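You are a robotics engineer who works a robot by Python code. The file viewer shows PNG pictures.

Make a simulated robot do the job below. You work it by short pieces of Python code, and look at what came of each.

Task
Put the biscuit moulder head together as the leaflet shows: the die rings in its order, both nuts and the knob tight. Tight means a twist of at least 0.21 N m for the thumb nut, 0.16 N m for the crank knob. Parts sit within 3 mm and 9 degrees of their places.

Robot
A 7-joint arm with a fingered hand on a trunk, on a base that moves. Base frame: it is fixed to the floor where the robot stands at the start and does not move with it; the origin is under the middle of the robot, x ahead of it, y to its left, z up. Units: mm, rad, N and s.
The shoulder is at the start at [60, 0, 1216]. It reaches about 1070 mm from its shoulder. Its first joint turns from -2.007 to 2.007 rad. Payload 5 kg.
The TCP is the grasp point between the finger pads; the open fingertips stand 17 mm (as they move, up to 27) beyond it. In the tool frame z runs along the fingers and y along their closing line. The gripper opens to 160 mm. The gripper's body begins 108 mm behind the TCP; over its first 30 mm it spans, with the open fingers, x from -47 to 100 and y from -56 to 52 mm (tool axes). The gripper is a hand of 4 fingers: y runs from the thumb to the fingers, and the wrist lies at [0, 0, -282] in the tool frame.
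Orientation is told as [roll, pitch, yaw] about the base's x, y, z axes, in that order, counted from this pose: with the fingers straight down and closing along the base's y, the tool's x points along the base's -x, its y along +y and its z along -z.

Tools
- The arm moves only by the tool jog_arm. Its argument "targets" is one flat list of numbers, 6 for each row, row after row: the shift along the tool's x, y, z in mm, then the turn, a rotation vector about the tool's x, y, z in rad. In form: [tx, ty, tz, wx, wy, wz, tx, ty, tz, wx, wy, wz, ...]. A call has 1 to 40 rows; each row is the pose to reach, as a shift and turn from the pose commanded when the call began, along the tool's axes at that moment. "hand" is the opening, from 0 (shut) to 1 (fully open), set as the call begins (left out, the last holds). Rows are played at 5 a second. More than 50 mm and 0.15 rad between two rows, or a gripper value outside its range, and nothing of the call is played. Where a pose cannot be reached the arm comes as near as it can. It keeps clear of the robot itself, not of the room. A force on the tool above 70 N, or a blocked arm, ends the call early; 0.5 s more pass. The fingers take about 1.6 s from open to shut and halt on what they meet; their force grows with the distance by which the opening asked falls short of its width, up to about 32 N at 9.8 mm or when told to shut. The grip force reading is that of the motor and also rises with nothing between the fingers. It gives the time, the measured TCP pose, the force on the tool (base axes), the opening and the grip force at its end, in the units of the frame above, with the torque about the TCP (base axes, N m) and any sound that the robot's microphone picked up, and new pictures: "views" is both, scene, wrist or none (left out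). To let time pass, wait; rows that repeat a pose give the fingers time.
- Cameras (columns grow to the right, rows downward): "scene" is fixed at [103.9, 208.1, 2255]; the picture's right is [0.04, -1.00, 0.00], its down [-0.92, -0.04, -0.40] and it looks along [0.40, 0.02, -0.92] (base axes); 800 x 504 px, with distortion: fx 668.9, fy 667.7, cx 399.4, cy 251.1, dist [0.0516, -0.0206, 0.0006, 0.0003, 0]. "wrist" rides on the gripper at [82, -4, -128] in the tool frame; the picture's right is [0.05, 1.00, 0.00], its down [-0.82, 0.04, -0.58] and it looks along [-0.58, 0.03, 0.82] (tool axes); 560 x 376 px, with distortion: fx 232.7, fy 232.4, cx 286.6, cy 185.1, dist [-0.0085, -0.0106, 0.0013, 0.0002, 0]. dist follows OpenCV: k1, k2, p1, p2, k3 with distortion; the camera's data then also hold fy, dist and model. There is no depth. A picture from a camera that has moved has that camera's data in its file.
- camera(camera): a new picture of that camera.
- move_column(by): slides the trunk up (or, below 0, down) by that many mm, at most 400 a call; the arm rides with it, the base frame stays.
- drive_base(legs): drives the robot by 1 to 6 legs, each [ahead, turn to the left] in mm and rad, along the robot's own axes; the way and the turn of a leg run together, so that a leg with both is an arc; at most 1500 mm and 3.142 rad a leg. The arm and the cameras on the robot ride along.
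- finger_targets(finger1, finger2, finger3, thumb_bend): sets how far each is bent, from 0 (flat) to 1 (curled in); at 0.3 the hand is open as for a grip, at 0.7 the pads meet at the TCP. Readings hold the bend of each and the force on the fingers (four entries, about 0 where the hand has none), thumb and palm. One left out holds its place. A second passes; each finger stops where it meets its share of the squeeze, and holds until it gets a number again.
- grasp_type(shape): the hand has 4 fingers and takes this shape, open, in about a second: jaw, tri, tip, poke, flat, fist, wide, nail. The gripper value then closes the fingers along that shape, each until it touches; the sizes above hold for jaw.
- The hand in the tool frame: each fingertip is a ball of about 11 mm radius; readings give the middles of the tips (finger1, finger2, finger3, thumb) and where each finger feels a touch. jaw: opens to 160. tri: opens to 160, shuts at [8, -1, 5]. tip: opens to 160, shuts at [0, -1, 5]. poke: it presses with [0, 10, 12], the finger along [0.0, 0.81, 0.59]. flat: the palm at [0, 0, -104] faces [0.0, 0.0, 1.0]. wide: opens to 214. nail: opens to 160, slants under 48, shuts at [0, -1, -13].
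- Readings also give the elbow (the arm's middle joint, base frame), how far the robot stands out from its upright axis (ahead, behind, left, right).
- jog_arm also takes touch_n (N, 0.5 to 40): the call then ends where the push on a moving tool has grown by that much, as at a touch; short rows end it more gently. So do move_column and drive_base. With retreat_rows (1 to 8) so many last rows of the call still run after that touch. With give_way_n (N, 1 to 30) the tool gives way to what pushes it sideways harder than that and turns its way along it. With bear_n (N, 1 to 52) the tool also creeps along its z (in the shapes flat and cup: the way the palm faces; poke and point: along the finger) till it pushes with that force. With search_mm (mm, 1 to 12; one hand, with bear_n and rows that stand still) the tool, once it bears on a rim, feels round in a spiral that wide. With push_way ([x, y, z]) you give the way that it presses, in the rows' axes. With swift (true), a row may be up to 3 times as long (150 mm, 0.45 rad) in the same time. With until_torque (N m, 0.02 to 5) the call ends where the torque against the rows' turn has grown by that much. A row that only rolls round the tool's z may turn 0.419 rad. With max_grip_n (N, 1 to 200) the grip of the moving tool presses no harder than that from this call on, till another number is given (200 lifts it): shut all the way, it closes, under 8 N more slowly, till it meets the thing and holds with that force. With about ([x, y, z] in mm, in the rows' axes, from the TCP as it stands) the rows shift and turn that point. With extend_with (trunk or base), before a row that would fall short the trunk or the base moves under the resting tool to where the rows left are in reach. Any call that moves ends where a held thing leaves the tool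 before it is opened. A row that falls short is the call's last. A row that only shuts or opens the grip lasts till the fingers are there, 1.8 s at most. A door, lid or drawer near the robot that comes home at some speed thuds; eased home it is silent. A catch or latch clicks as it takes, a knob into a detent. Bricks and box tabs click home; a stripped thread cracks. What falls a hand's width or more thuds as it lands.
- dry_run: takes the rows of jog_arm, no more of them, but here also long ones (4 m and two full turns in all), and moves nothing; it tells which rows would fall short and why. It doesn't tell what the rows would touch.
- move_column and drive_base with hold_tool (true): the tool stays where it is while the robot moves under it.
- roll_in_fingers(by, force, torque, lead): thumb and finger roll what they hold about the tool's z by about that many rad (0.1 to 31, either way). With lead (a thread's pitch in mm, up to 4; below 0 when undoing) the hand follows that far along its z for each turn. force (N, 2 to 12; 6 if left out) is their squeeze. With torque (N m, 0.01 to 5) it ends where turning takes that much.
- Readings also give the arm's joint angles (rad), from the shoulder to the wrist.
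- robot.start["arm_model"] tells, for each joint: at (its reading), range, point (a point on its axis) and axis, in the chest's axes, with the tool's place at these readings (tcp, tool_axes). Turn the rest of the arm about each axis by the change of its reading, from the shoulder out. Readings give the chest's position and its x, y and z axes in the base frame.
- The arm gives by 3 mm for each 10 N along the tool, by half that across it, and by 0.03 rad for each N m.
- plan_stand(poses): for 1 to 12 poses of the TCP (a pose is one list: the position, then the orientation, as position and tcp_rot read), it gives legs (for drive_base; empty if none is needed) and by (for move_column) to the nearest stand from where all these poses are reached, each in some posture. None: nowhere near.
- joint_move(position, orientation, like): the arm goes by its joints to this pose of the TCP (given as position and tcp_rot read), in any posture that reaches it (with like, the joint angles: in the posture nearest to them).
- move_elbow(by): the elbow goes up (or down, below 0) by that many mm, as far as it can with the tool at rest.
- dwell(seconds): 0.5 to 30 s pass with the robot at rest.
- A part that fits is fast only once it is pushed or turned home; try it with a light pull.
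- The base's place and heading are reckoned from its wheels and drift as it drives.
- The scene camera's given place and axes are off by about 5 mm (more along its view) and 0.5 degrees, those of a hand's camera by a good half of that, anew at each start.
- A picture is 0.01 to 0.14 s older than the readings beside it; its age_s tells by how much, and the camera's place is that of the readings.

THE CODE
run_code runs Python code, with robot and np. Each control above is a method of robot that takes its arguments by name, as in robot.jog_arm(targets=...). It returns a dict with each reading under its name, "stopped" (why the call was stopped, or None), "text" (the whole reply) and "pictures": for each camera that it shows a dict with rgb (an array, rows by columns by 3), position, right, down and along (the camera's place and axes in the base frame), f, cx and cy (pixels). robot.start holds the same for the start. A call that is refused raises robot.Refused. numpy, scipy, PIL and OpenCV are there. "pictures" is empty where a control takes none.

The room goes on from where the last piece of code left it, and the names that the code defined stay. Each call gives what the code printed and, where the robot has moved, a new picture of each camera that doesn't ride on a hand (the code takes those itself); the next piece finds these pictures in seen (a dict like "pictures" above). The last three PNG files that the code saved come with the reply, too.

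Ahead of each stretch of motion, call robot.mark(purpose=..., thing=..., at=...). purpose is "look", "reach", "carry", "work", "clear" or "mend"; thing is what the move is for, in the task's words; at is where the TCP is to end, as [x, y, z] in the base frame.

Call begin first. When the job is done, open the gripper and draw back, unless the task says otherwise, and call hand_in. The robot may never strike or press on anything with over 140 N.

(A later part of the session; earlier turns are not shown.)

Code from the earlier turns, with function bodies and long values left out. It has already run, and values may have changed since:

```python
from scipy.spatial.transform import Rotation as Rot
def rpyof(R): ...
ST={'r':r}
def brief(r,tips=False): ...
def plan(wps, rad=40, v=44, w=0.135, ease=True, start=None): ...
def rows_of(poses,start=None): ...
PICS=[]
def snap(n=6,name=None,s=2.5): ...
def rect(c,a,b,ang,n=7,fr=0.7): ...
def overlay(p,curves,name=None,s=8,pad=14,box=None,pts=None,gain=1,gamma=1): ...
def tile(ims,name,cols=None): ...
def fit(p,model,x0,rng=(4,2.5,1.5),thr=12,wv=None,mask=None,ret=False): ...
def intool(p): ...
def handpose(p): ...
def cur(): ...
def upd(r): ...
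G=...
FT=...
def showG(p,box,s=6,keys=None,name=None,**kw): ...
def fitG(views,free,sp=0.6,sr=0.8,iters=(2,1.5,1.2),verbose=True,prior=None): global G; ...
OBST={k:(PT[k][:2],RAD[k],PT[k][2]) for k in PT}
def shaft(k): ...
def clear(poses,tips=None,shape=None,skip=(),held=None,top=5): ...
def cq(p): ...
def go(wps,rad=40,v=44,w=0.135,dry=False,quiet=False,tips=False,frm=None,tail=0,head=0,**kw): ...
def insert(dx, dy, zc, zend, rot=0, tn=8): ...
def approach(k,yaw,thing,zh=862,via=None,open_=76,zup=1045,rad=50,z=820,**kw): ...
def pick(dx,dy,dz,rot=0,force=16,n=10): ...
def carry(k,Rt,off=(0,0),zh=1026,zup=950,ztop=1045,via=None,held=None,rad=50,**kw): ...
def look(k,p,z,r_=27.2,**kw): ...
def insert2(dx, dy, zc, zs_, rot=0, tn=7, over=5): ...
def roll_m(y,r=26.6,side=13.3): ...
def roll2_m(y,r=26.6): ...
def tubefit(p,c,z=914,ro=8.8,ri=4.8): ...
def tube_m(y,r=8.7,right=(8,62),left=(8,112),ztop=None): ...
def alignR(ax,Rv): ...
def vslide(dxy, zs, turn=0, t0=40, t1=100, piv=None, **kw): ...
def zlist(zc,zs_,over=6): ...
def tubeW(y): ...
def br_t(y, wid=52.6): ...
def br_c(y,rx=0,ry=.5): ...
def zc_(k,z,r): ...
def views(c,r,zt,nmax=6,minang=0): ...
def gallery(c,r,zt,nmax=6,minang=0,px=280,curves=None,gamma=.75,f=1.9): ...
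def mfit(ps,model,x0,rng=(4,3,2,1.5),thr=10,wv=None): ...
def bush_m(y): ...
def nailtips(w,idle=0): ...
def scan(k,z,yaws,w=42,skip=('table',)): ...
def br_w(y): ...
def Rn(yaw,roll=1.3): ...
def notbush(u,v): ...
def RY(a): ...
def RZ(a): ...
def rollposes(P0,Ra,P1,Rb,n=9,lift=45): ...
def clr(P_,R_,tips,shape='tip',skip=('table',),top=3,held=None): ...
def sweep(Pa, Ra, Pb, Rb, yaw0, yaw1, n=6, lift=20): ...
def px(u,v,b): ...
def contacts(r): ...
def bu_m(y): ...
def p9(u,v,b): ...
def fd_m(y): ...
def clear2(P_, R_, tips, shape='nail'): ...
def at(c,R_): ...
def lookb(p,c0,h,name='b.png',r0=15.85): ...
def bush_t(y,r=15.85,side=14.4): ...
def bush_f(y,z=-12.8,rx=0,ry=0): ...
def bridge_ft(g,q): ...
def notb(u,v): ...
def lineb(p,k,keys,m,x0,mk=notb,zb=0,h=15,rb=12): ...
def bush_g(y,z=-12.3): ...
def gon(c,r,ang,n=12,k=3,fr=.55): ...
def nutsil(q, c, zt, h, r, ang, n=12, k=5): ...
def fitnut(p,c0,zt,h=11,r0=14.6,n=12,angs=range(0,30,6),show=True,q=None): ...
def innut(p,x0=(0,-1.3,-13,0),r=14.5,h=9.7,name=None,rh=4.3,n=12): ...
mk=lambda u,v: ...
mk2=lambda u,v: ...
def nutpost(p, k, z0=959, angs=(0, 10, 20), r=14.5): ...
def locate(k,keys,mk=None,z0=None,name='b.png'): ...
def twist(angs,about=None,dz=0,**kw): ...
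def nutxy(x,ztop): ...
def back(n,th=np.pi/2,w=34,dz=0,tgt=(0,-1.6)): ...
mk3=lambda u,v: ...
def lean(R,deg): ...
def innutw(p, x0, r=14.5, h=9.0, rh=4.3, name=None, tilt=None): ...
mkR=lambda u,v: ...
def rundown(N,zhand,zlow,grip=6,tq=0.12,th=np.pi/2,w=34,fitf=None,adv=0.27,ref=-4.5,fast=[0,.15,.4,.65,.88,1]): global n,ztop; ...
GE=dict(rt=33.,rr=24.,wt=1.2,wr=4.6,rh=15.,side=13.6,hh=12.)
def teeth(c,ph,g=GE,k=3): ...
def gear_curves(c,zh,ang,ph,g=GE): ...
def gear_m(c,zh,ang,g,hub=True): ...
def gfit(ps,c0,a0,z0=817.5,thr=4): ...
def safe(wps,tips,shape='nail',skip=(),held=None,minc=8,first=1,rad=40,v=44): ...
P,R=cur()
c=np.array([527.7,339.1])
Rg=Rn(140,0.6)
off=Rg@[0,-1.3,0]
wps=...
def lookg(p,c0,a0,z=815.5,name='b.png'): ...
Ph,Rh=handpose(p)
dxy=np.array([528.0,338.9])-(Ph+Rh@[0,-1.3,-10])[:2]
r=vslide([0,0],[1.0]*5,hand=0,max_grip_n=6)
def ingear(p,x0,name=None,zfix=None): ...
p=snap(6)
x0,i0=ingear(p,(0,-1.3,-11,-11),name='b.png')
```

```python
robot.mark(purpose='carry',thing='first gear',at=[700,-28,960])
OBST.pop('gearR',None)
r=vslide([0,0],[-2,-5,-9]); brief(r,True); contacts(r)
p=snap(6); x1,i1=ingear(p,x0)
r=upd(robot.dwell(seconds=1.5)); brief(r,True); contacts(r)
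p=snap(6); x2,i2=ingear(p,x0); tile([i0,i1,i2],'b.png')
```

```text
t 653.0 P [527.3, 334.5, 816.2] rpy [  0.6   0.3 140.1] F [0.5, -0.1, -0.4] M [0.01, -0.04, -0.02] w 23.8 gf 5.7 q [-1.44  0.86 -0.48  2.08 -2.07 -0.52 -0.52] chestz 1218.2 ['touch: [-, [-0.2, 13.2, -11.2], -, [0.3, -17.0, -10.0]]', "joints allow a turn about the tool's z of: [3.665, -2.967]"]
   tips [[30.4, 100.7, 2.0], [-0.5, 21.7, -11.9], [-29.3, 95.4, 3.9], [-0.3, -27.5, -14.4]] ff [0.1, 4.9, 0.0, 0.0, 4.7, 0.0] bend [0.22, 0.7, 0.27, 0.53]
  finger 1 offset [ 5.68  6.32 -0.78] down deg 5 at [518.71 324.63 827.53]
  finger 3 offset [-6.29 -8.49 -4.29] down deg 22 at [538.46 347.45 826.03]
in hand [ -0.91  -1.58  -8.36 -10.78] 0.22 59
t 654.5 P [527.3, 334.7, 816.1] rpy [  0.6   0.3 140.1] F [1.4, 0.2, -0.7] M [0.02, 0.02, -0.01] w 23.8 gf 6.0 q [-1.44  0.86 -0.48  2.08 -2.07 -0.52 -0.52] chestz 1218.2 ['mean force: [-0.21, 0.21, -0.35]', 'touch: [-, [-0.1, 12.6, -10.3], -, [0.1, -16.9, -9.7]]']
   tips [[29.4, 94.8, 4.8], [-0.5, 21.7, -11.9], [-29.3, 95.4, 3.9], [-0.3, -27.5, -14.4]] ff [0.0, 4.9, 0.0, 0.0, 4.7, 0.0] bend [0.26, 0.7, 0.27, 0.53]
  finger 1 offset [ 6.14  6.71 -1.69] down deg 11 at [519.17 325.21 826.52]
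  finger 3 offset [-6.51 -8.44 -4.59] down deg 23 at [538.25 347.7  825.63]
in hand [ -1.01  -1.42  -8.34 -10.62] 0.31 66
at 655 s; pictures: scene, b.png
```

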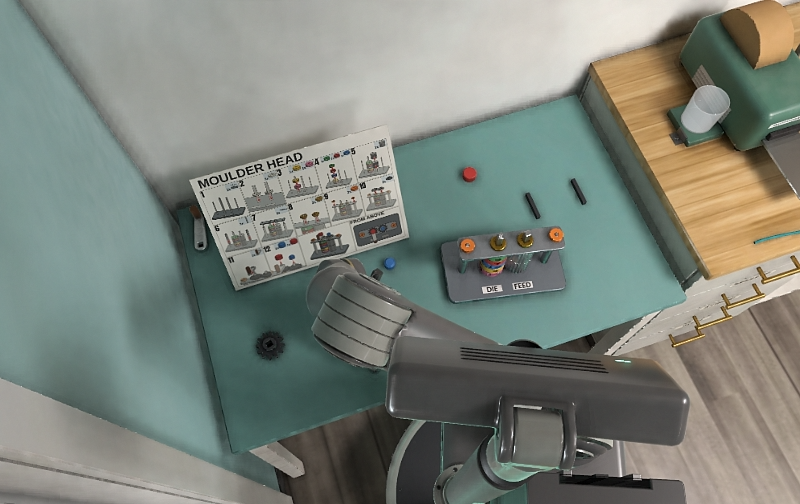

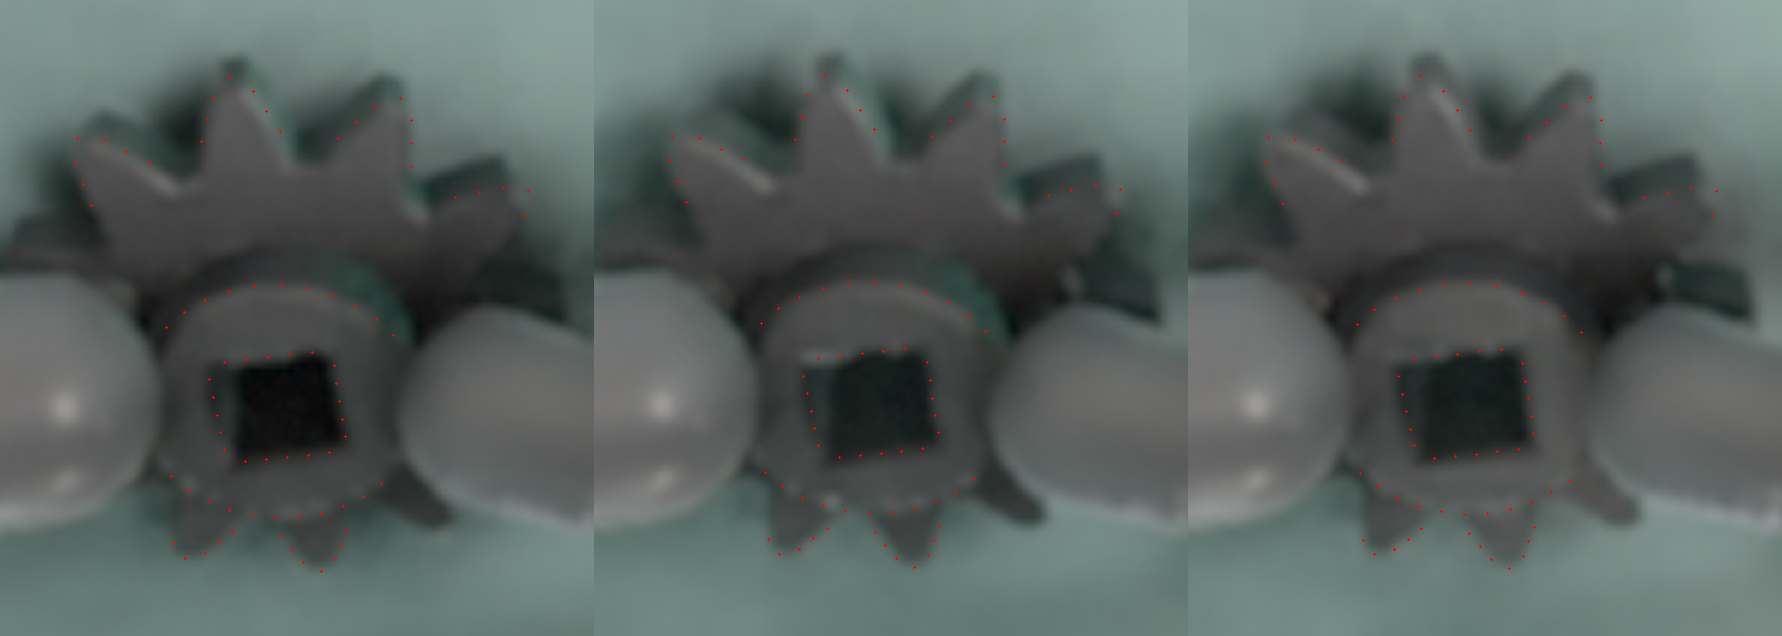

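```python
G0=dict(G)
for i in (121,122):
    q=cq(PICS[i]); s=shaft('feed')
    x,res,nn=fit(q,lambda y:rect([y[0],y[1],s[2]-1],y[3],y[3],y[2],7,.7),[s[0],s[1]+.7,23,12.2],rng=(3,2,1.5,1.2),thr=8); print('feed top',x,res,nn)
    x,res,nn=fit(q,lambda y:[a[:7] if False else a for a in rect([y[0],y[1],949],y[3],y[3],y[2],7,.7)],[s[0],s[1]+.7,23,14.5],rng=(2,1.5,1.2),thr=8); print('  bush hole',x,res,nn)
P,R=cur(); yawF=23.3+90-10.8; Rg=Rn(yawF,0.6); c=shaft('feed')[:2]; gb=np.array([0,-1.5,8.5]); off=Rg@gb
heldg=np.array([[27*np.cos(a),27*np.sin(a)-1.5,4,6] for a in np.arange(12)*np.pi/6])
wps=[(np.r_[P[:2],870],R),(np.r_[P[:2]+[30,-90],1000],Rn(130,.6)),(np.r_[c-off[:2]+[-70,70],1045],Rn(108,.6)),(np.r_[c-off[:2],1045],Rg),(np.r_[c-off[:2],1010],Rg)]
safe(wps,ST['r']['fingertips'],held=heldg,skip=('table',),first=0,rad=45,v=26)
r=go(wps,rad=45,v=26,tips=True); contacts(r)
p=snap(6,'a.png',2.5); x1,i1=ingear(p,x0); tile([i1,showG(p,[170,0,400,230],3.6,keys=['Ftop','PRtop','lFEED','lDIE','plate','bridge'])],'b.png')
```

```text
feed top [699.68 -26.92  24.79  12.2 ] 0.13831351621219218 26
  bush hole [699.3  -27.31  25.98  13.7 ] 0.11226454378688276 19
feed top [700.05 -26.81  25.26  12.15] 0.11471210053904203 27
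  bush hole [698.86 -27.17  25.58  14.23] 0.08981111142875724 18
23 [('die', (17.5, 22, 36)), ('feed', (21.1, 22, 39)), ('nutRf', (47.8, 22, 30)), ('bushF', (48.6, 22, 39)), ('bushD', (49.7, 22, 36))]
t 659.6 P [698.9, -27.1, 1012.4] rpy [  0.1  -0.1 102.8] F [-0.1, 1.0, -0.4] M [0.0, -0.02, 0.01] w 23.7 gf 6.3 q [-0.96  0.46 -1.06  2.24 -2.32 -0.88 -0.48] chestz 1218.2 ['touch: [-, [-0.5, 13.6, -11.1], -, [0.4, -16.5, -10.5]]', "joints allow a turn about the tool's z of: [3.665, -2.793]"]
   tips [[29.4, 94.8, 4.8], [-0.5, 21.7, -11.9], [-30.0, 94.0, 4.5], [-0.3, -27.5, -14.4]] ff [0.0, 4.9, 0.0, 0.0, 4.4, 0.1] bend [0.26, 0.71, 0.27, 0.53]
  finger 1 offset [ 7.9   1.79 -0.82] down deg 6 at [ 685.55  -29.64 1023.53]
  finger 3 offset [-10.58  -3.11  -3.88] down deg 19 at [ 715.1   -23.85 1022.87]
in hand [ -2.49  -1.59  -5.65 -11.18] 0.36 65
at 660 s; pictures: scene, a.png, b.png
```

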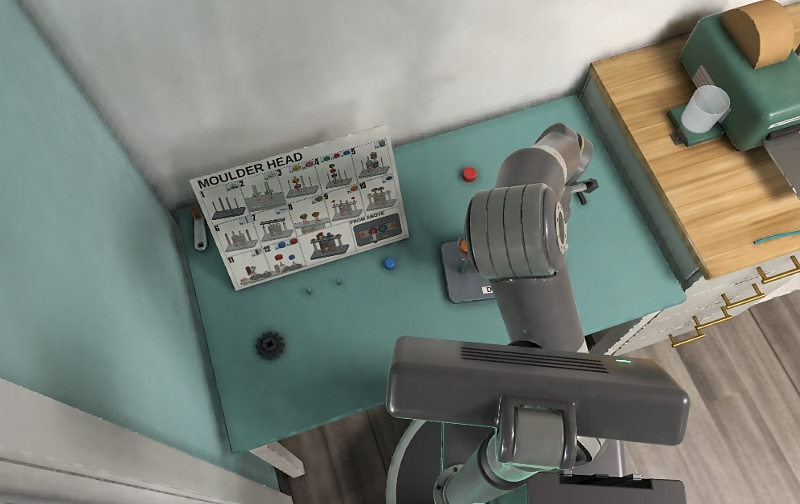

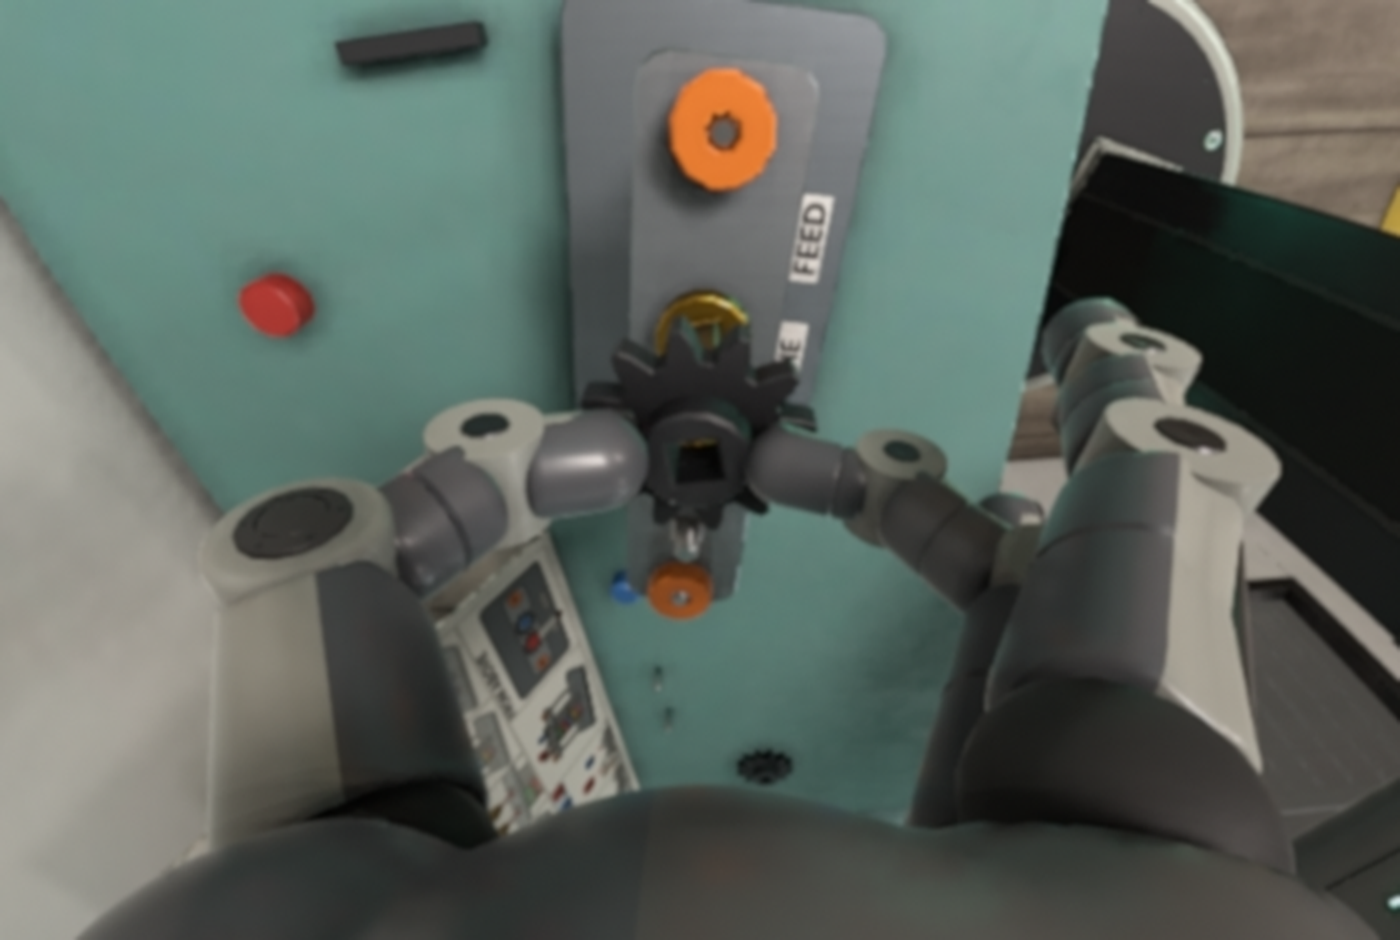

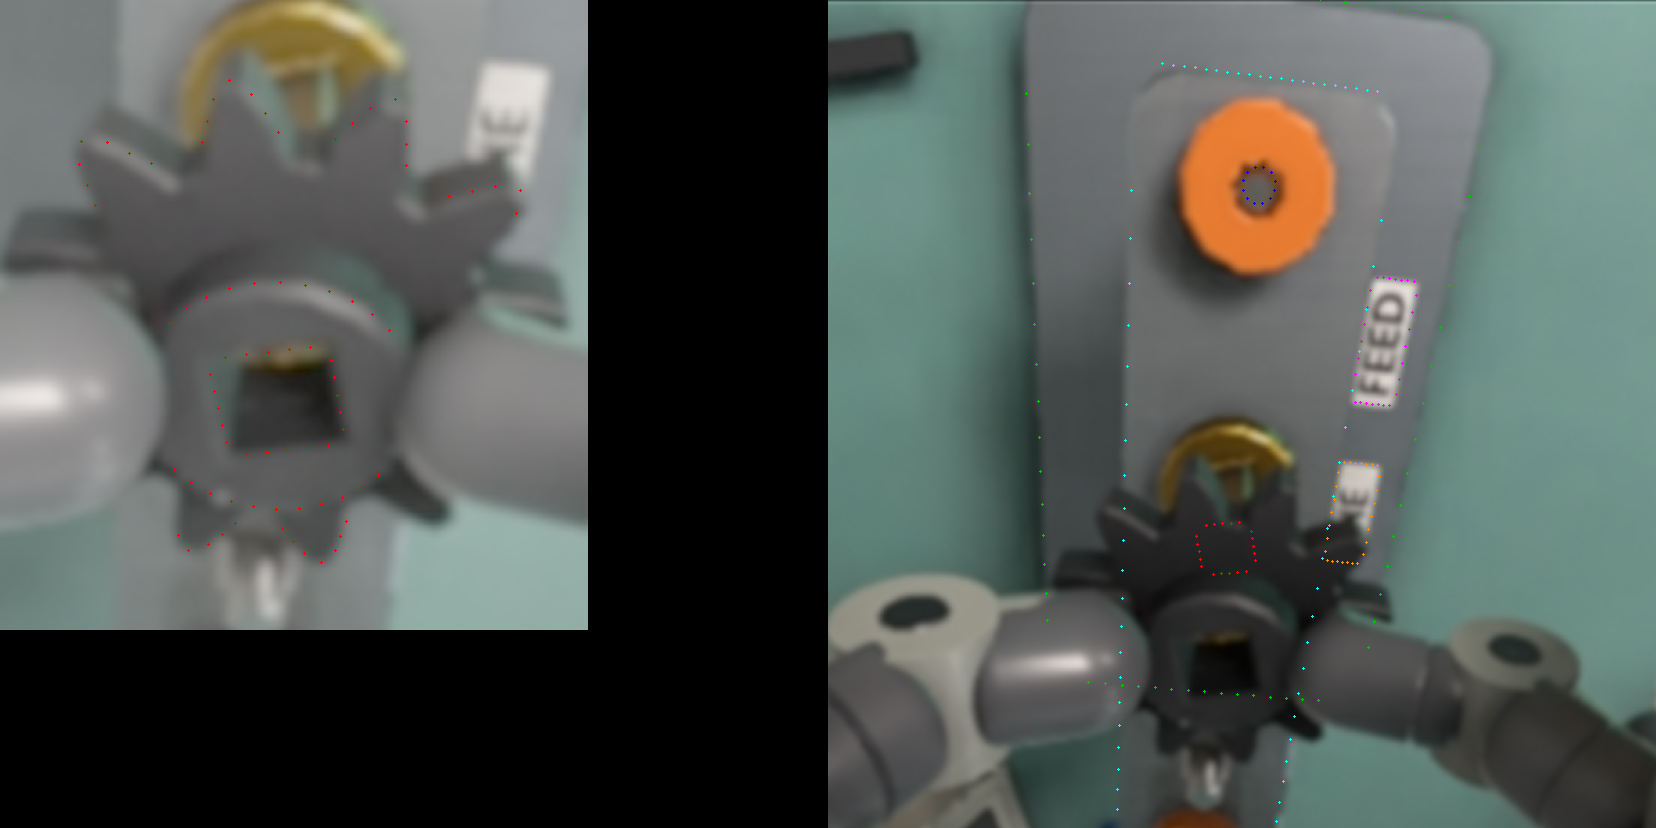

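```python
G['aF']=15.0; G['zn']=954.3; G['rn']=14.5
FT['nR']=lambda G,q: gon(np.r_[shaft('pR')[:2],G['zn']],G['rn'],106,12,3,.6)
FT['nL']=lambda G,q: gon(np.r_[shaft('pL')[:2],G['zn']],G['rn'],-11.3,12,3,.6)
p=PICS[-1]
mkg=lambda u,v:(v<128)|((u>312)&(v<140))
fitG([(p,['lFEED','lDIE','plate','nR','bF'],mkg)],['fn','ft','rn'],sp=1.5,sr=1.5,iters=(3,2,1.5,1.2))
Ph,Rh=handpose(p); gb=np.array([0.35,-1.5,8.2]); print(Ph,np.degrees(rpyof(Rh)),'shaft in tool',Rh.T@(shaft('feed')-Ph)); dxy=(shaft('feed')-(Ph+Rh@gb))[:2]; print(dxy)
showG(p,[230,10,350,170],6,keys=['nR','PRtop','lFEED','lDIE','bF','plate','Ftop'],name='b.png',gamma=.8)
```

```text
{'fn': (2.32, 0.33), 'ft': (-1.59, 0.26), 'rn': (14.75, 0.07)}
dv [-0.12 -1.26  1.25  0.38 -0.46 -2.6 ] sd [0.21 0.22 0.51]
[('lFEED', 28, 0.3), ('lDIE', 10, 0.3), ('plate', 16, 0.7), ('nR', 36, 0.2), ('bF', 11, 0.8)]
[ 698.88  -27.53 1012.8 ] [  0.06   0.04 102.61] shaft in tool [ 0.62 -1.19 31.52]
[-0.26 -0.35]
at 660 s; pictures: b.png
```

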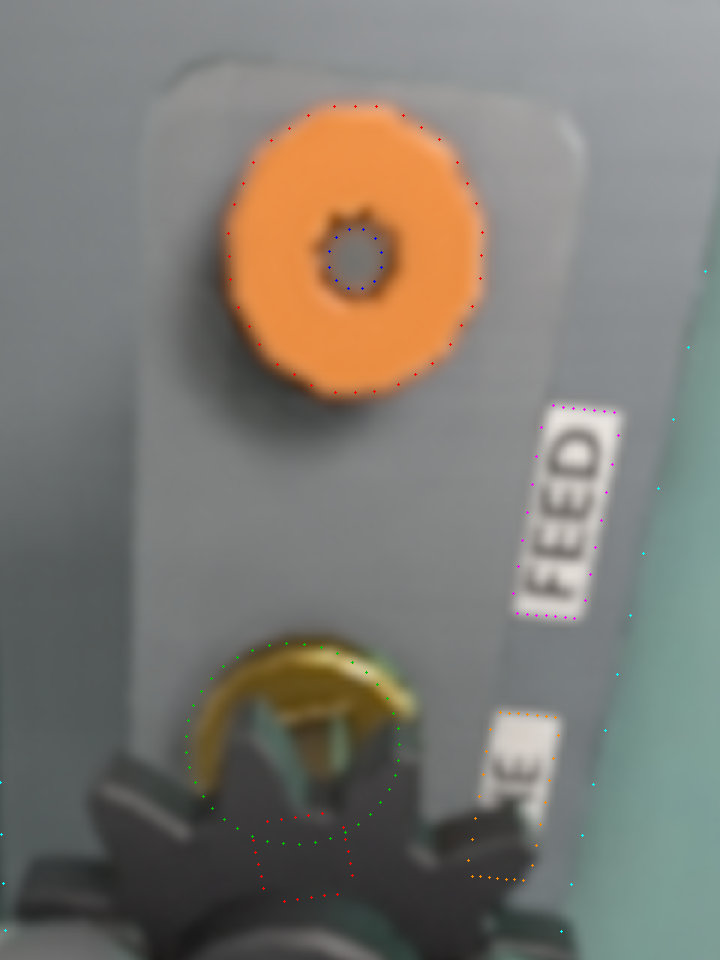

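```python
G.update(fn=0,ft=0,rn=14.6)
r=vslide(dxy,[6,12,16,18,20,22,24,26,29,33,38,43,47,49,51,52.5,54,55.5,57],turn=1.7,t0=0,t1=12,piv=gb,touch_n=4); brief(r,True); contacts(r)
p=snap(6,'a.png',2.5); x1,i1=ingear(p,x0,name='b.png')
```

```text
t 663.3 P [699.5, -28.4, 964.5] rpy [  0.   -0.1 104.4] F [-0.3, -0.9, 1.9] M [0.02, -0.03, -0.02] w 22.7 gf 6.2 q [-0.84  0.54 -0.92  2.26 -2.22 -0.78 -0.65] chestz 1218.2 ['touch: [-, [-0.2, 13.3, -9.0], -, [-0.5, -15.5, -8.0]]', "joints allow a turn about the tool's z of: [3.84, -2.793]", "stopped in row 16: the force on the tool changed by as much as was asked; the commanded pose now lies on the row's line, as far along as the tool got"]
   tips [[29.4, 94.8, 4.8], [-0.1, 20.1, -11.4], [-30.0, 94.0, 4.5], [0.2, -26.0, -14.6]] ff [0.1, 5.6, 0.1, 0.0, 5.4, 0.0] bend [0.26, 0.7, 0.27, 0.53]
  finger 1 offset [ 6.56  1.79 -2.4 ] down deg 19 at [686.57 -31.52 973.5 ]
  finger 3 offset [-10.35  -1.93  -6.6 ] down deg 32 at [714.39 -24.07 972.5 ]
in hand [-0.83 -1.54 -6.47 -8.95] 0.31 62
at 663 s; pictures: scene, a.png, b.png
```

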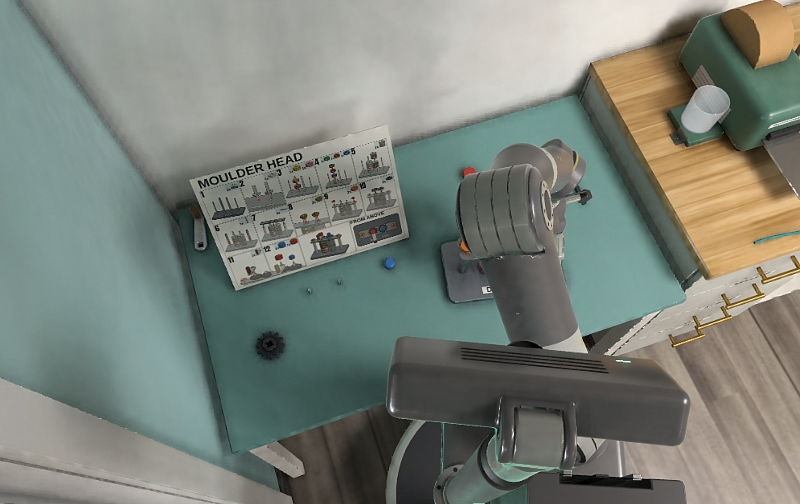

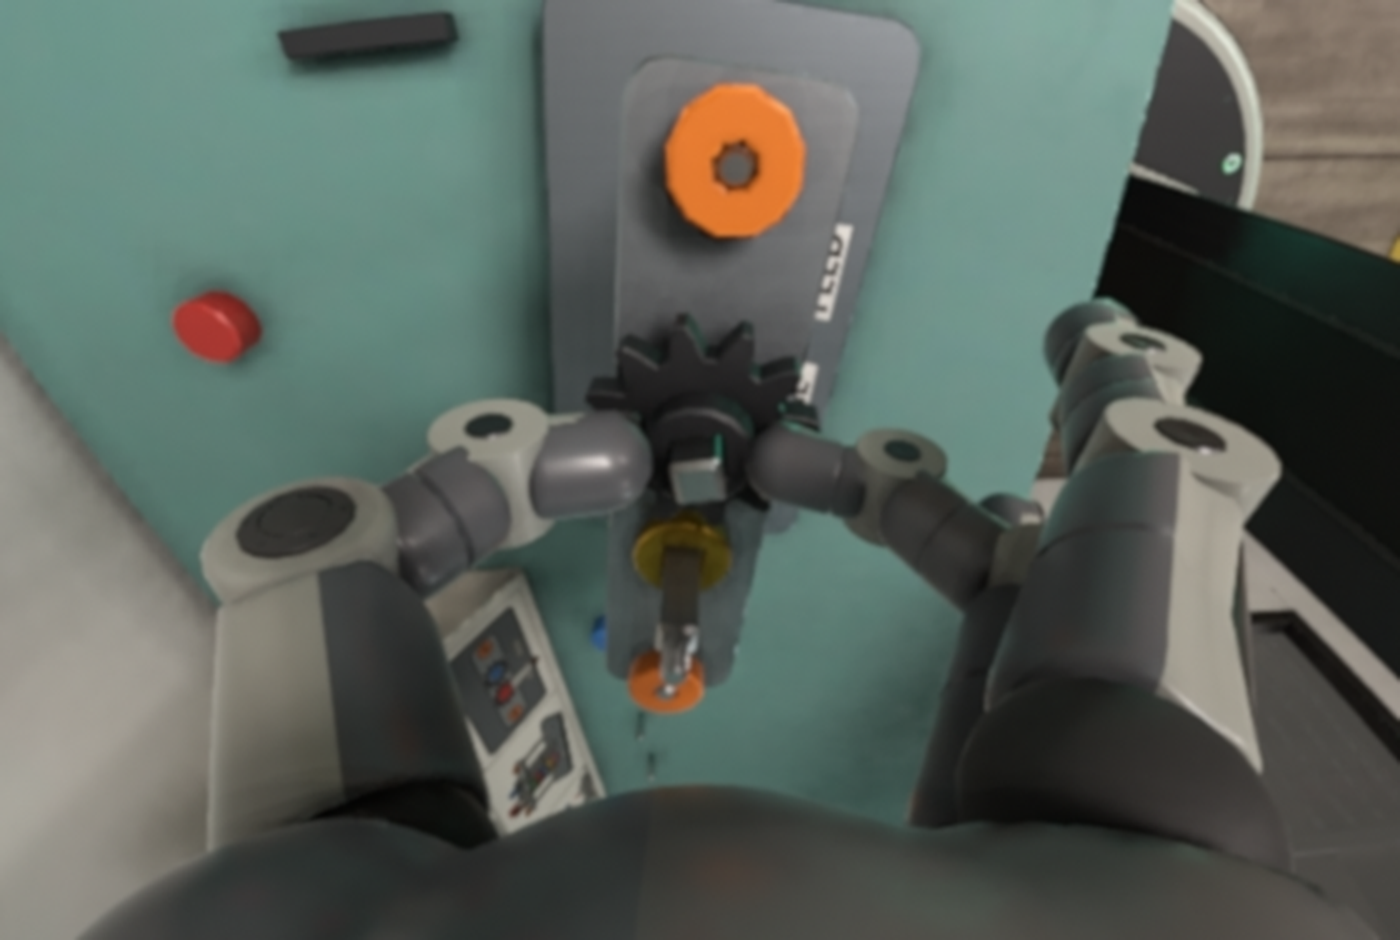

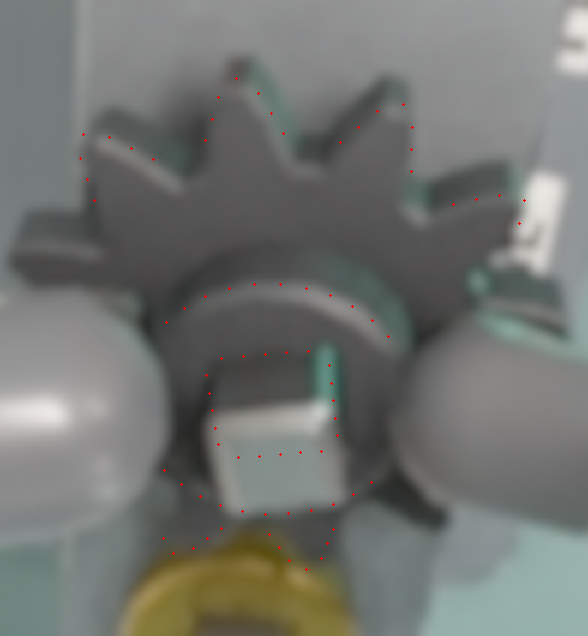

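```python
def gearon(p,k,ang,z0=967.5,keys=('nR','plate','lFEED'),mk=lambda u,v:v<125,keepf=None):
    fitG([(p,list(keys),mk)],[],sp=1.5,sr=1.5,iters=(3,2,1.5,1.2),verbose=False); q=cq(p); s=shaft(k); Ph,Rh=handpose(p)
    X0=gear_m(s[:2],z0,ang,GE)[0]; L=(X0-Ph)@Rh; keep=(L[:,0]>(s-Ph)@Rh[:,0]+5.5)&((np.abs(L[:,1])<13)|(L[:,0]>17))
    m=lambda y:[a[keep] for a in gear_m(s[:2],y[0],y[1],GE)]
    x,res,nn=fit(q,m,[z0,ang],rng=(4,3,2,1.5,1.2),thr=4); print('hand',np.round(Ph,1),'hub top, angle',np.round(x,1),round(res,2),nn)
    return x,overlay(q,[m(x)[0],FT['Ftop' if k=='feed' else 'Dtop'](G,q)[0]],None,8,pad=10,gamma=.6)
x,im=gearon(PICS[-1],'feed',25.1); tile([im],'b.png')
```

```text
hand [699.6 -29.1 964.2] hub top, angle [970.2  24.5] 0.26 38
at 663 s; pictures: b.png
```

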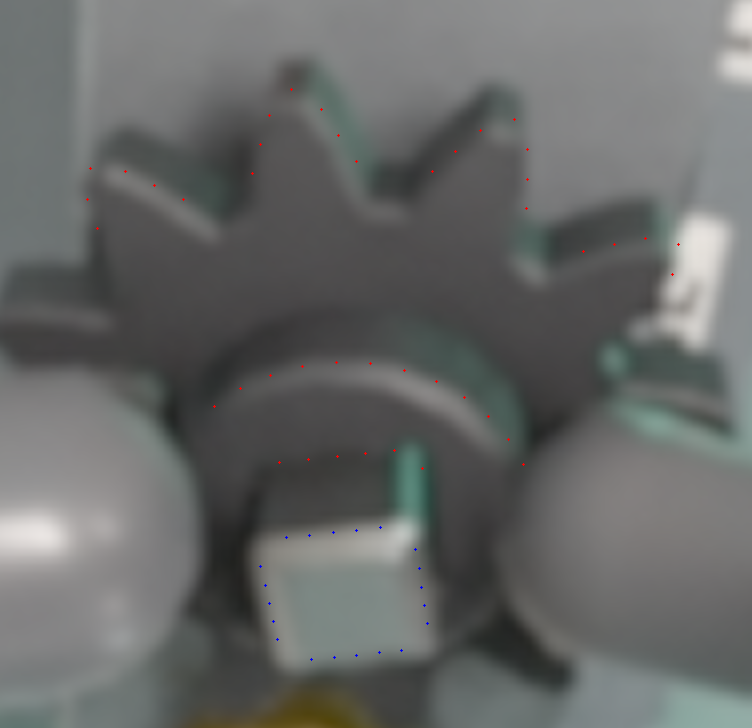

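```python
robot.mark(purpose='work',thing='first gear',at=[700,-28,960])
r=vslide([0,0],[1,2,3,4,5,6,7,8,9,10],touch_n=9); brief(r,True); contacts(r)
p=snap(6); x,im=gearon(p,'feed',25.1); tile([im],'b.png')
```

```text
t 665.1 P [700.6, -28.3, 962.7] rpy [  0.   -0.1 104.4] F [-0.1, -0.5, 4.2] M [0.01, -0.04, 0.0] w 23.4 gf 5.9 q [-0.84  0.55 -0.92  2.26 -2.22 -0.78 -0.65] chestz 1218.2 ['touch: [-, [0.3, 13.1, -9.9], -, [-0.1, -15.8, -8.9]]', "joints allow a turn about the tool's z of: [3.84, -2.793]", "stopped in row 7: the force on the tool changed by as much as was asked; the commanded pose now lies on the row's line, as far along as the tool got"]
   tips [[29.4, 94.8, 4.8], [0.4, 21.1, -11.6], [-30.0, 94.0, 4.5], [0.2, -26.0, -14.6]] ff [0.0, 6.0, 0.0, 0.0, 6.4, 0.0] bend [0.26, 0.7, 0.27, 0.53]
  finger 1 offset [ 7.72  2.09 -1.7 ] down deg 12 at [687.99 -31.86 972.6 ]
  finger 3 offset [-9.96 -2.24 -5.7 ] down deg 29 at [715.88 -24.28 971.6 ]
hand [699.6 -29.2 963.1] hub top, angle [969.6  24.7] 0.2 40
at 665 s; pictures: scene, b.png
```

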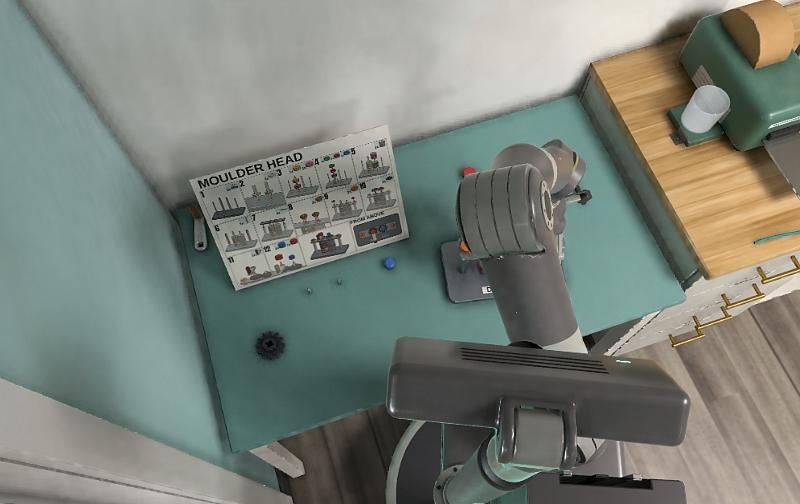

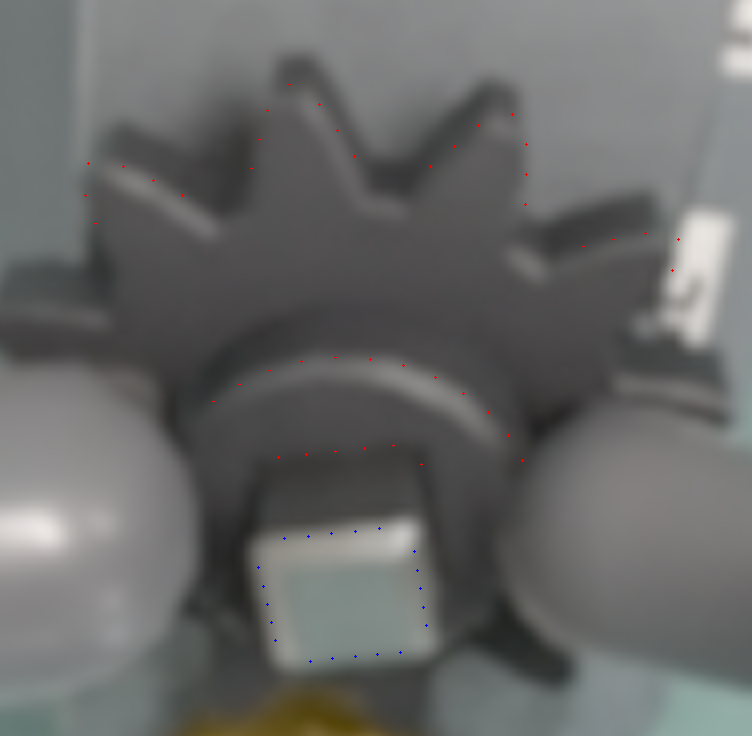

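```python
OBST['gearF']=(shaft('feed')[:2],33,963); OBST['hubF']=(shaft('feed')[:2],15,973)
P,R=cur(); c=np.array([481.0,514.8]); Rg=Rn(85.6,0.4); off=Rg@[0,-1.3,0]
wps=[(np.r_[P[:2],1045],R),(np.r_[P[:2]+[-70,90],1045],Rn(100,.4)),(np.r_[c-off[:2]+[40,-130],980],Rn(88,.4)),(np.r_[c-off[:2],890],Rg),(np.r_[c-off[:2],838],Rg)]
safe(wps,nailtips(37),first=2,skip=('gearF','hubF','feed'))
robot.mark(purpose='reach',thing='second gear',at=[481,515,807])
r=go(wps,head=1,hand=37/160,max_grip_n=6,tips=True)
p=snap(6,'a.png',2.5); xg,dg=lookg(p,c,6.4)
```

```text
19 [('gearL', (21.2, 16, 12)), ('table', (40.2, 16, 12)), ('die', (47.6, 1, 24)), ('wall', (60.3, 16, 18)), ('pL', (80.8, 3, 25))]
t 671.3 P [477.4, 514.7, 836.0] rpy [ 0.1  0.2 85.8] F [0.6, 0.4, 0.2] M [-0.01, 0.0, 0.01] w 37.2 gf 0.1 q [-1.69  1.04 -0.62  1.62 -2.09 -0.89  1.  ] chestz 1218.7 ["joints allow a turn about the tool's z of: [2.094, -4.363]"]
   tips [[30.8, 122.1, -13.0], [-0.1, 28.9, -12.1], [-29.9, 120.3, -11.9], [0.0, -32.2, -14.2]] ff [0.0, 0.0, 0.0, 0.0, 0.0, 0.0] bend [0.02, 0.65, 0.03, 0.5]
free [480.8 514.3 815.3   5.9] 0.21 115 fixed [480.8 514.2   5.9] 0.2 hand [477.1 514.9 834.7] [ 0.1  0.1 85.7] in tool [ 0.3 -3.8 19.4]
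at 671 s; pictures: scene, a.png, b.png
```

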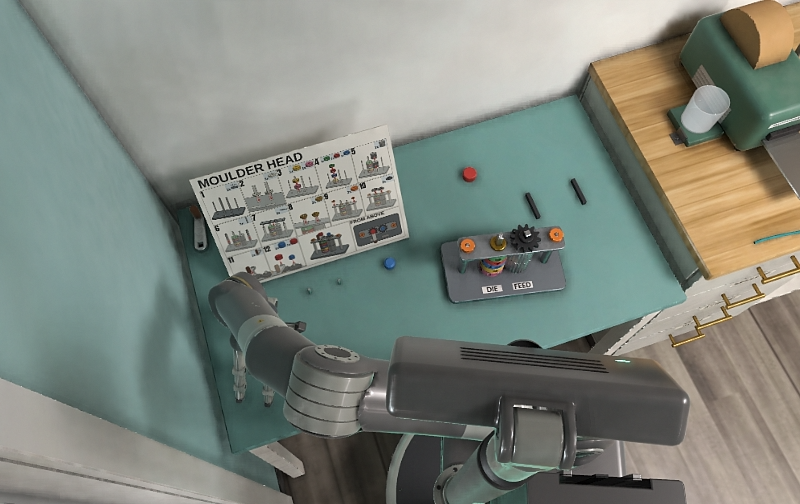

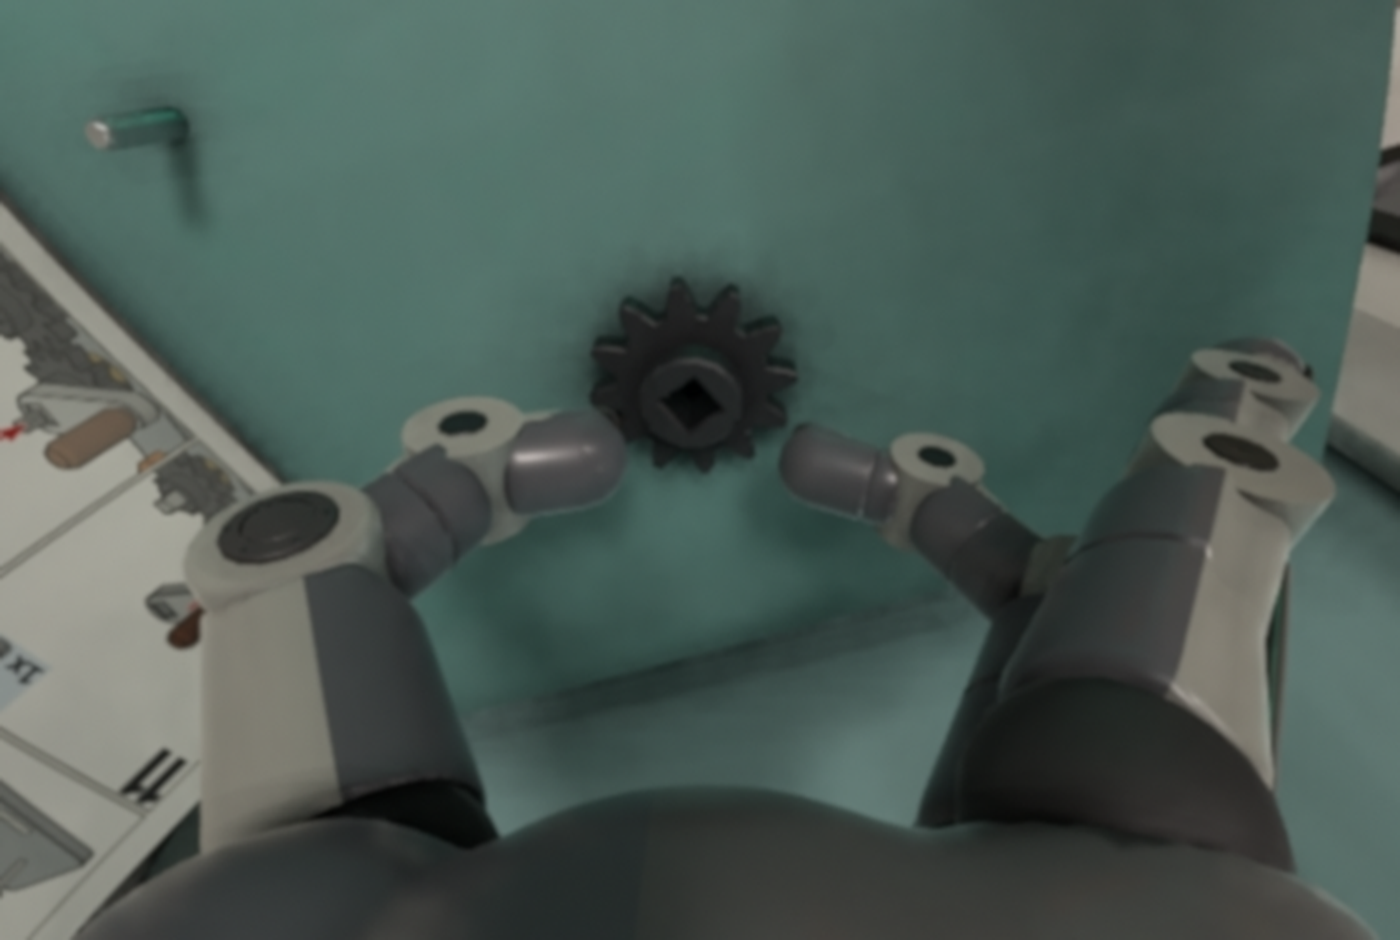

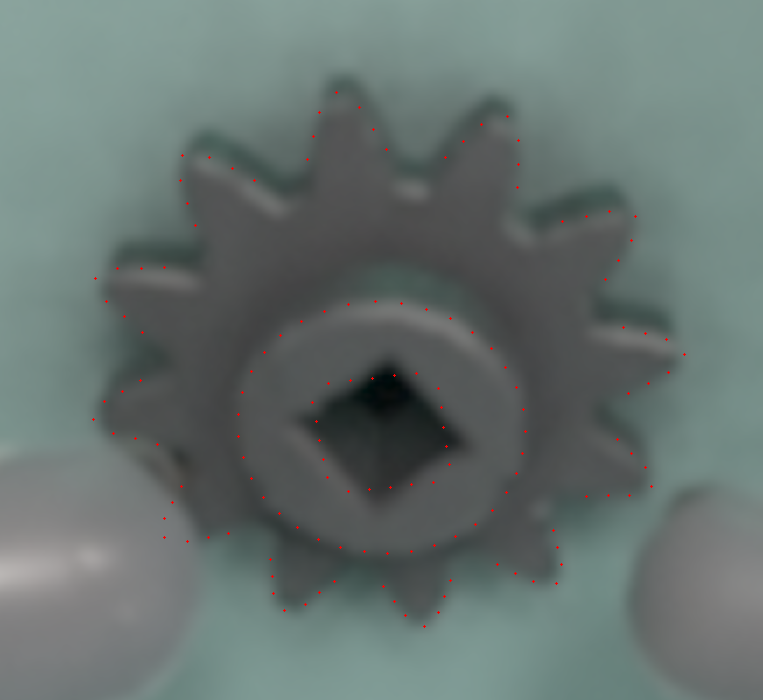

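```python
p=PICS[-1]; q=cq(p)
print(fit(q,lambda y:rect([y[0],y[1],815.3],y[3],y[3],y[2],7,.7),[480.8,514.3,36,13.3],rng=(2,1.5,1.2),thr=4))
xg,dg=lookg(p,c,35.9)
Ph,Rh=handpose(p); dxy=xg[:2]-(Ph+Rh@[0,-1.4,-10])[:2]; print(dxy)
r=vslide(dxy,[7,14,20,24,26,27,28,29,30,31,32,33,34],touch_n=4); brief(r,True); contacts(r)
p=snap(6); x0,i0=ingear(p,(0,-1.4,-10,-40.2),name='a.png')
```

```text
(array([480.73, 514.25,  36.  ,  12.58]), np.float64(0.10458276986768548), np.int64(28))
free [480.8 514.4 815.2  35.9] 0.21 128 fixed [480.8 514.2  35.9] 0.2 hand [477.1 514.9 834.7] [ 0.1  0.1 85.7] in tool [ 0.2 -3.8 19.5]
[ 2.27 -0.44]
t 674.0 P [479.7, 515.1, 809.3] rpy [ 0.3  0.1 85.9] F [0.1, 0.4, 2.5] M [0.0, 0.04, 0.0] w 36.9 gf 0.1 q [-1.67  1.09 -0.6   1.6  -2.07 -0.85  0.97] chestz 1218.6 ['touch: [-, [-0.7, 22.0, -1.3], -, -]', "joints allow a turn about the tool's z of: [2.094, -4.363]", "stopped in row 10: the force on the tool changed by as much as was asked; the commanded pose now lies on the row's line, as far along as the tool got"]
   tips [[30.8, 122.1, -13.0], [-0.1, 28.9, -12.1], [-29.9, 120.3, -11.9], [-0.4, -31.6, -14.6]] ff [0.1, 2.1, 0.0, 0.1, 0.0, 0.0] bend [0.02, 0.66, 0.03, 0.51]
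  finger 1 offset [  6.87   0.1  -10.83] down deg 58 at [457.81 517.36 810.71]
in hand [ -0.06  -1.34  -7.05 -40.27] 0.22 75
at 674 s; pictures: scene, b.png, a.png
```

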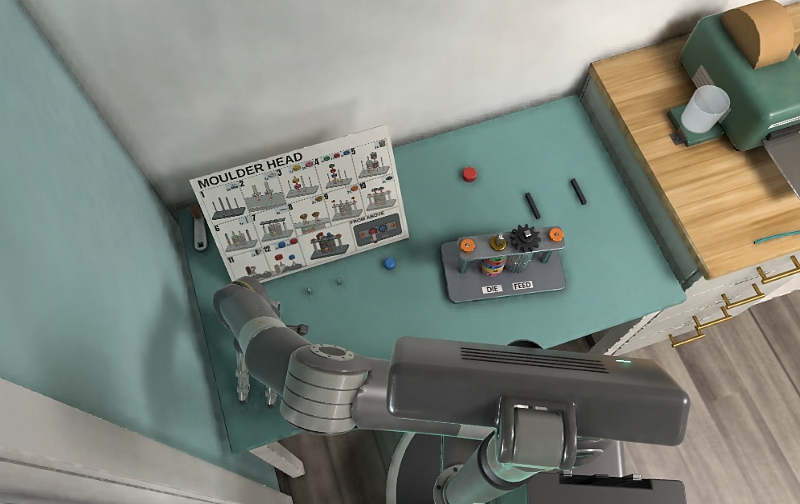

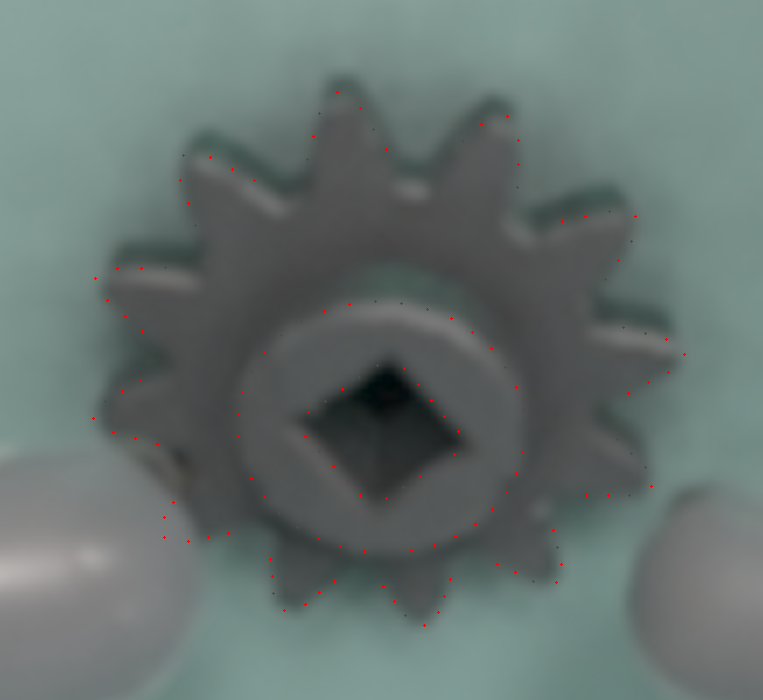

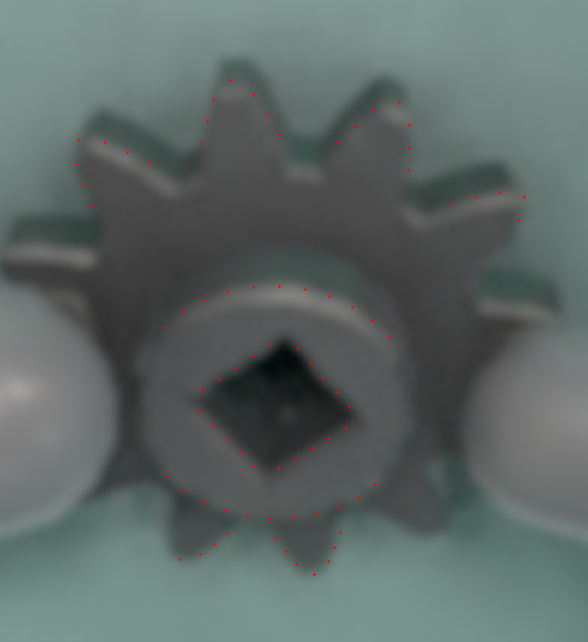

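```python
P,R=cur(); R2=R@Rot.from_euler('x',-1.0,degrees=True).as_matrix(); print(np.degrees(rpyof(R2)))
Pt=P+R@[1.0,0,0]+[0,0,-1.6]
r=robot.jog_arm(targets=rows_of([(Pt,R2)]*2)); ST['cR']=R2; upd(r); brief(r,True); contacts(r)
r=vslide([0,0],[0]*5,hand=0,max_grip_n=6); brief(r,True); contacts(r)
p=snap(6); x0,i0=ingear(p,(0,-1.4,-9,-40.2))
robot.mark(purpose='carry',thing='second gear',at=[690,29,962])
OBST.pop('gearL',None)
r=vslide([0,0],[-2,-5,-9,-9,-9]); brief(r,True); contacts(r)
p=snap(6); x1,i1=ingear(p,x0); tile([i0,i1],'b.png')
```

```text
[ 1.4  0.  85.6]
t 674.7 P [479.1, 513.3, 808.0] rpy [ 1.1  0.  85.8] F [-0.3, 0.8, 2.5] M [0.0, 0.09, 0.01] w 36.7 gf 0.1 q [-1.66  1.09 -0.59  1.59 -2.06 -0.86  0.96] chestz 1218.7 ['touch: [-, [-0.6, 21.4, -1.7], -, [-3.0, -21.4, -1.9]]', "joints allow a turn about the tool's z of: [2.094, -4.363]"]
   tips [[30.8, 122.1, -13.0], [-0.1, 28.9, -12.1], [-29.9, 120.3, -11.9], [-0.4, -31.6, -14.6]] ff [0.1, 2.3, 0.1, 0.0, 0.7, 0.0] bend [0.02, 0.66, 0.03, 0.51]
  finger 1 offset [  7.31  -0.04 -10.55] down deg 55 at [457.84 515.47 810.13]
  finger 3 offset [-10.23   3.36 -12.49] down deg 49 at [500.7  514.71 809.47]
t 676.2 P [478.8, 512.8, 807.6] rpy [ 1.1  0.3 85.9] F [-0.6, -1.4, 2.9] M [0.01, 0.0, 0.02] w 25.2 gf 6.2 q [-1.66  1.09 -0.59  1.59 -2.06 -0.86  0.96] chestz 1218.7 ['mean force: [-0.04, 0.15, 1.99]', 'touch: [-, [-0.8, 13.4, -11.0], [-30.4, 105.7, 10.7], [-0.7, -18.3, -9.2]]', "joints allow a turn about the tool's z of: [2.094, -4.363]"]
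   tips [[29.9, 107.8, -2.3], [0.4, 21.7, -11.5], [-30.5, 104.6, 0.4], [0.1, -26.0, -15.3]] ff [0.0, 4.1, 0.4, 0.1, 4.8, 0.0] bend [0.15, 0.7, 0.17, 0.53]
  finger 1 offset [ 8.35  0.6  -0.66] down deg 5 at [465.71 514.6  818.85]
  finger 2 offset [ -1.3   -0.06 -10.28] down deg 83 at [375.37 550.67 798.76]
  finger 3 offset [-7.74  1.33 -5.96] down deg 37 at [497.28 512.22 816.45]
in hand [ -0.77  -0.83  -8.34 -40.74] 0.2 73
t 677.4 P [478.8, 512.8, 816.5] rpy [ 1.2  0.3 85.9] F [-0.2, -0.3, -0.6] M [-0.01, 0.01, -0.03] w 24.2 gf 5.7 q [-1.66  1.08 -0.6   1.6  -2.07 -0.87  0.97] chestz 1218.7 ['mean force: [-0.34, -0.08, -0.14]', 'touch: [-, [-0.9, 11.9, -10.1], -, [-1.6, -16.1, -9.8]]', "joints allow a turn about the tool's z of: [2.094, -4.363]"]
   tips [[29.8, 94.5, 3.5], [0.4, 21.7, -11.5], [-29.8, 107.9, -0.6], [-0.7, -26.4, -14.4]] ff [0.0, 4.8, 0.0, 0.0, 4.4, 0.0] bend [0.26, 0.7, 0.15, 0.53]
  finger 1 offset [ 9.84  0.59 -1.61] down deg 9 at [467.21 514.59 826.84]
  finger 3 offset [-10.3    1.62  -4.39] down deg 23 at [495.18 513.27 825.95]
in hand [ -0.86  -0.86  -7.65 -40.41] 0.22 70
at 677 s; pictures: scene, b.png
```

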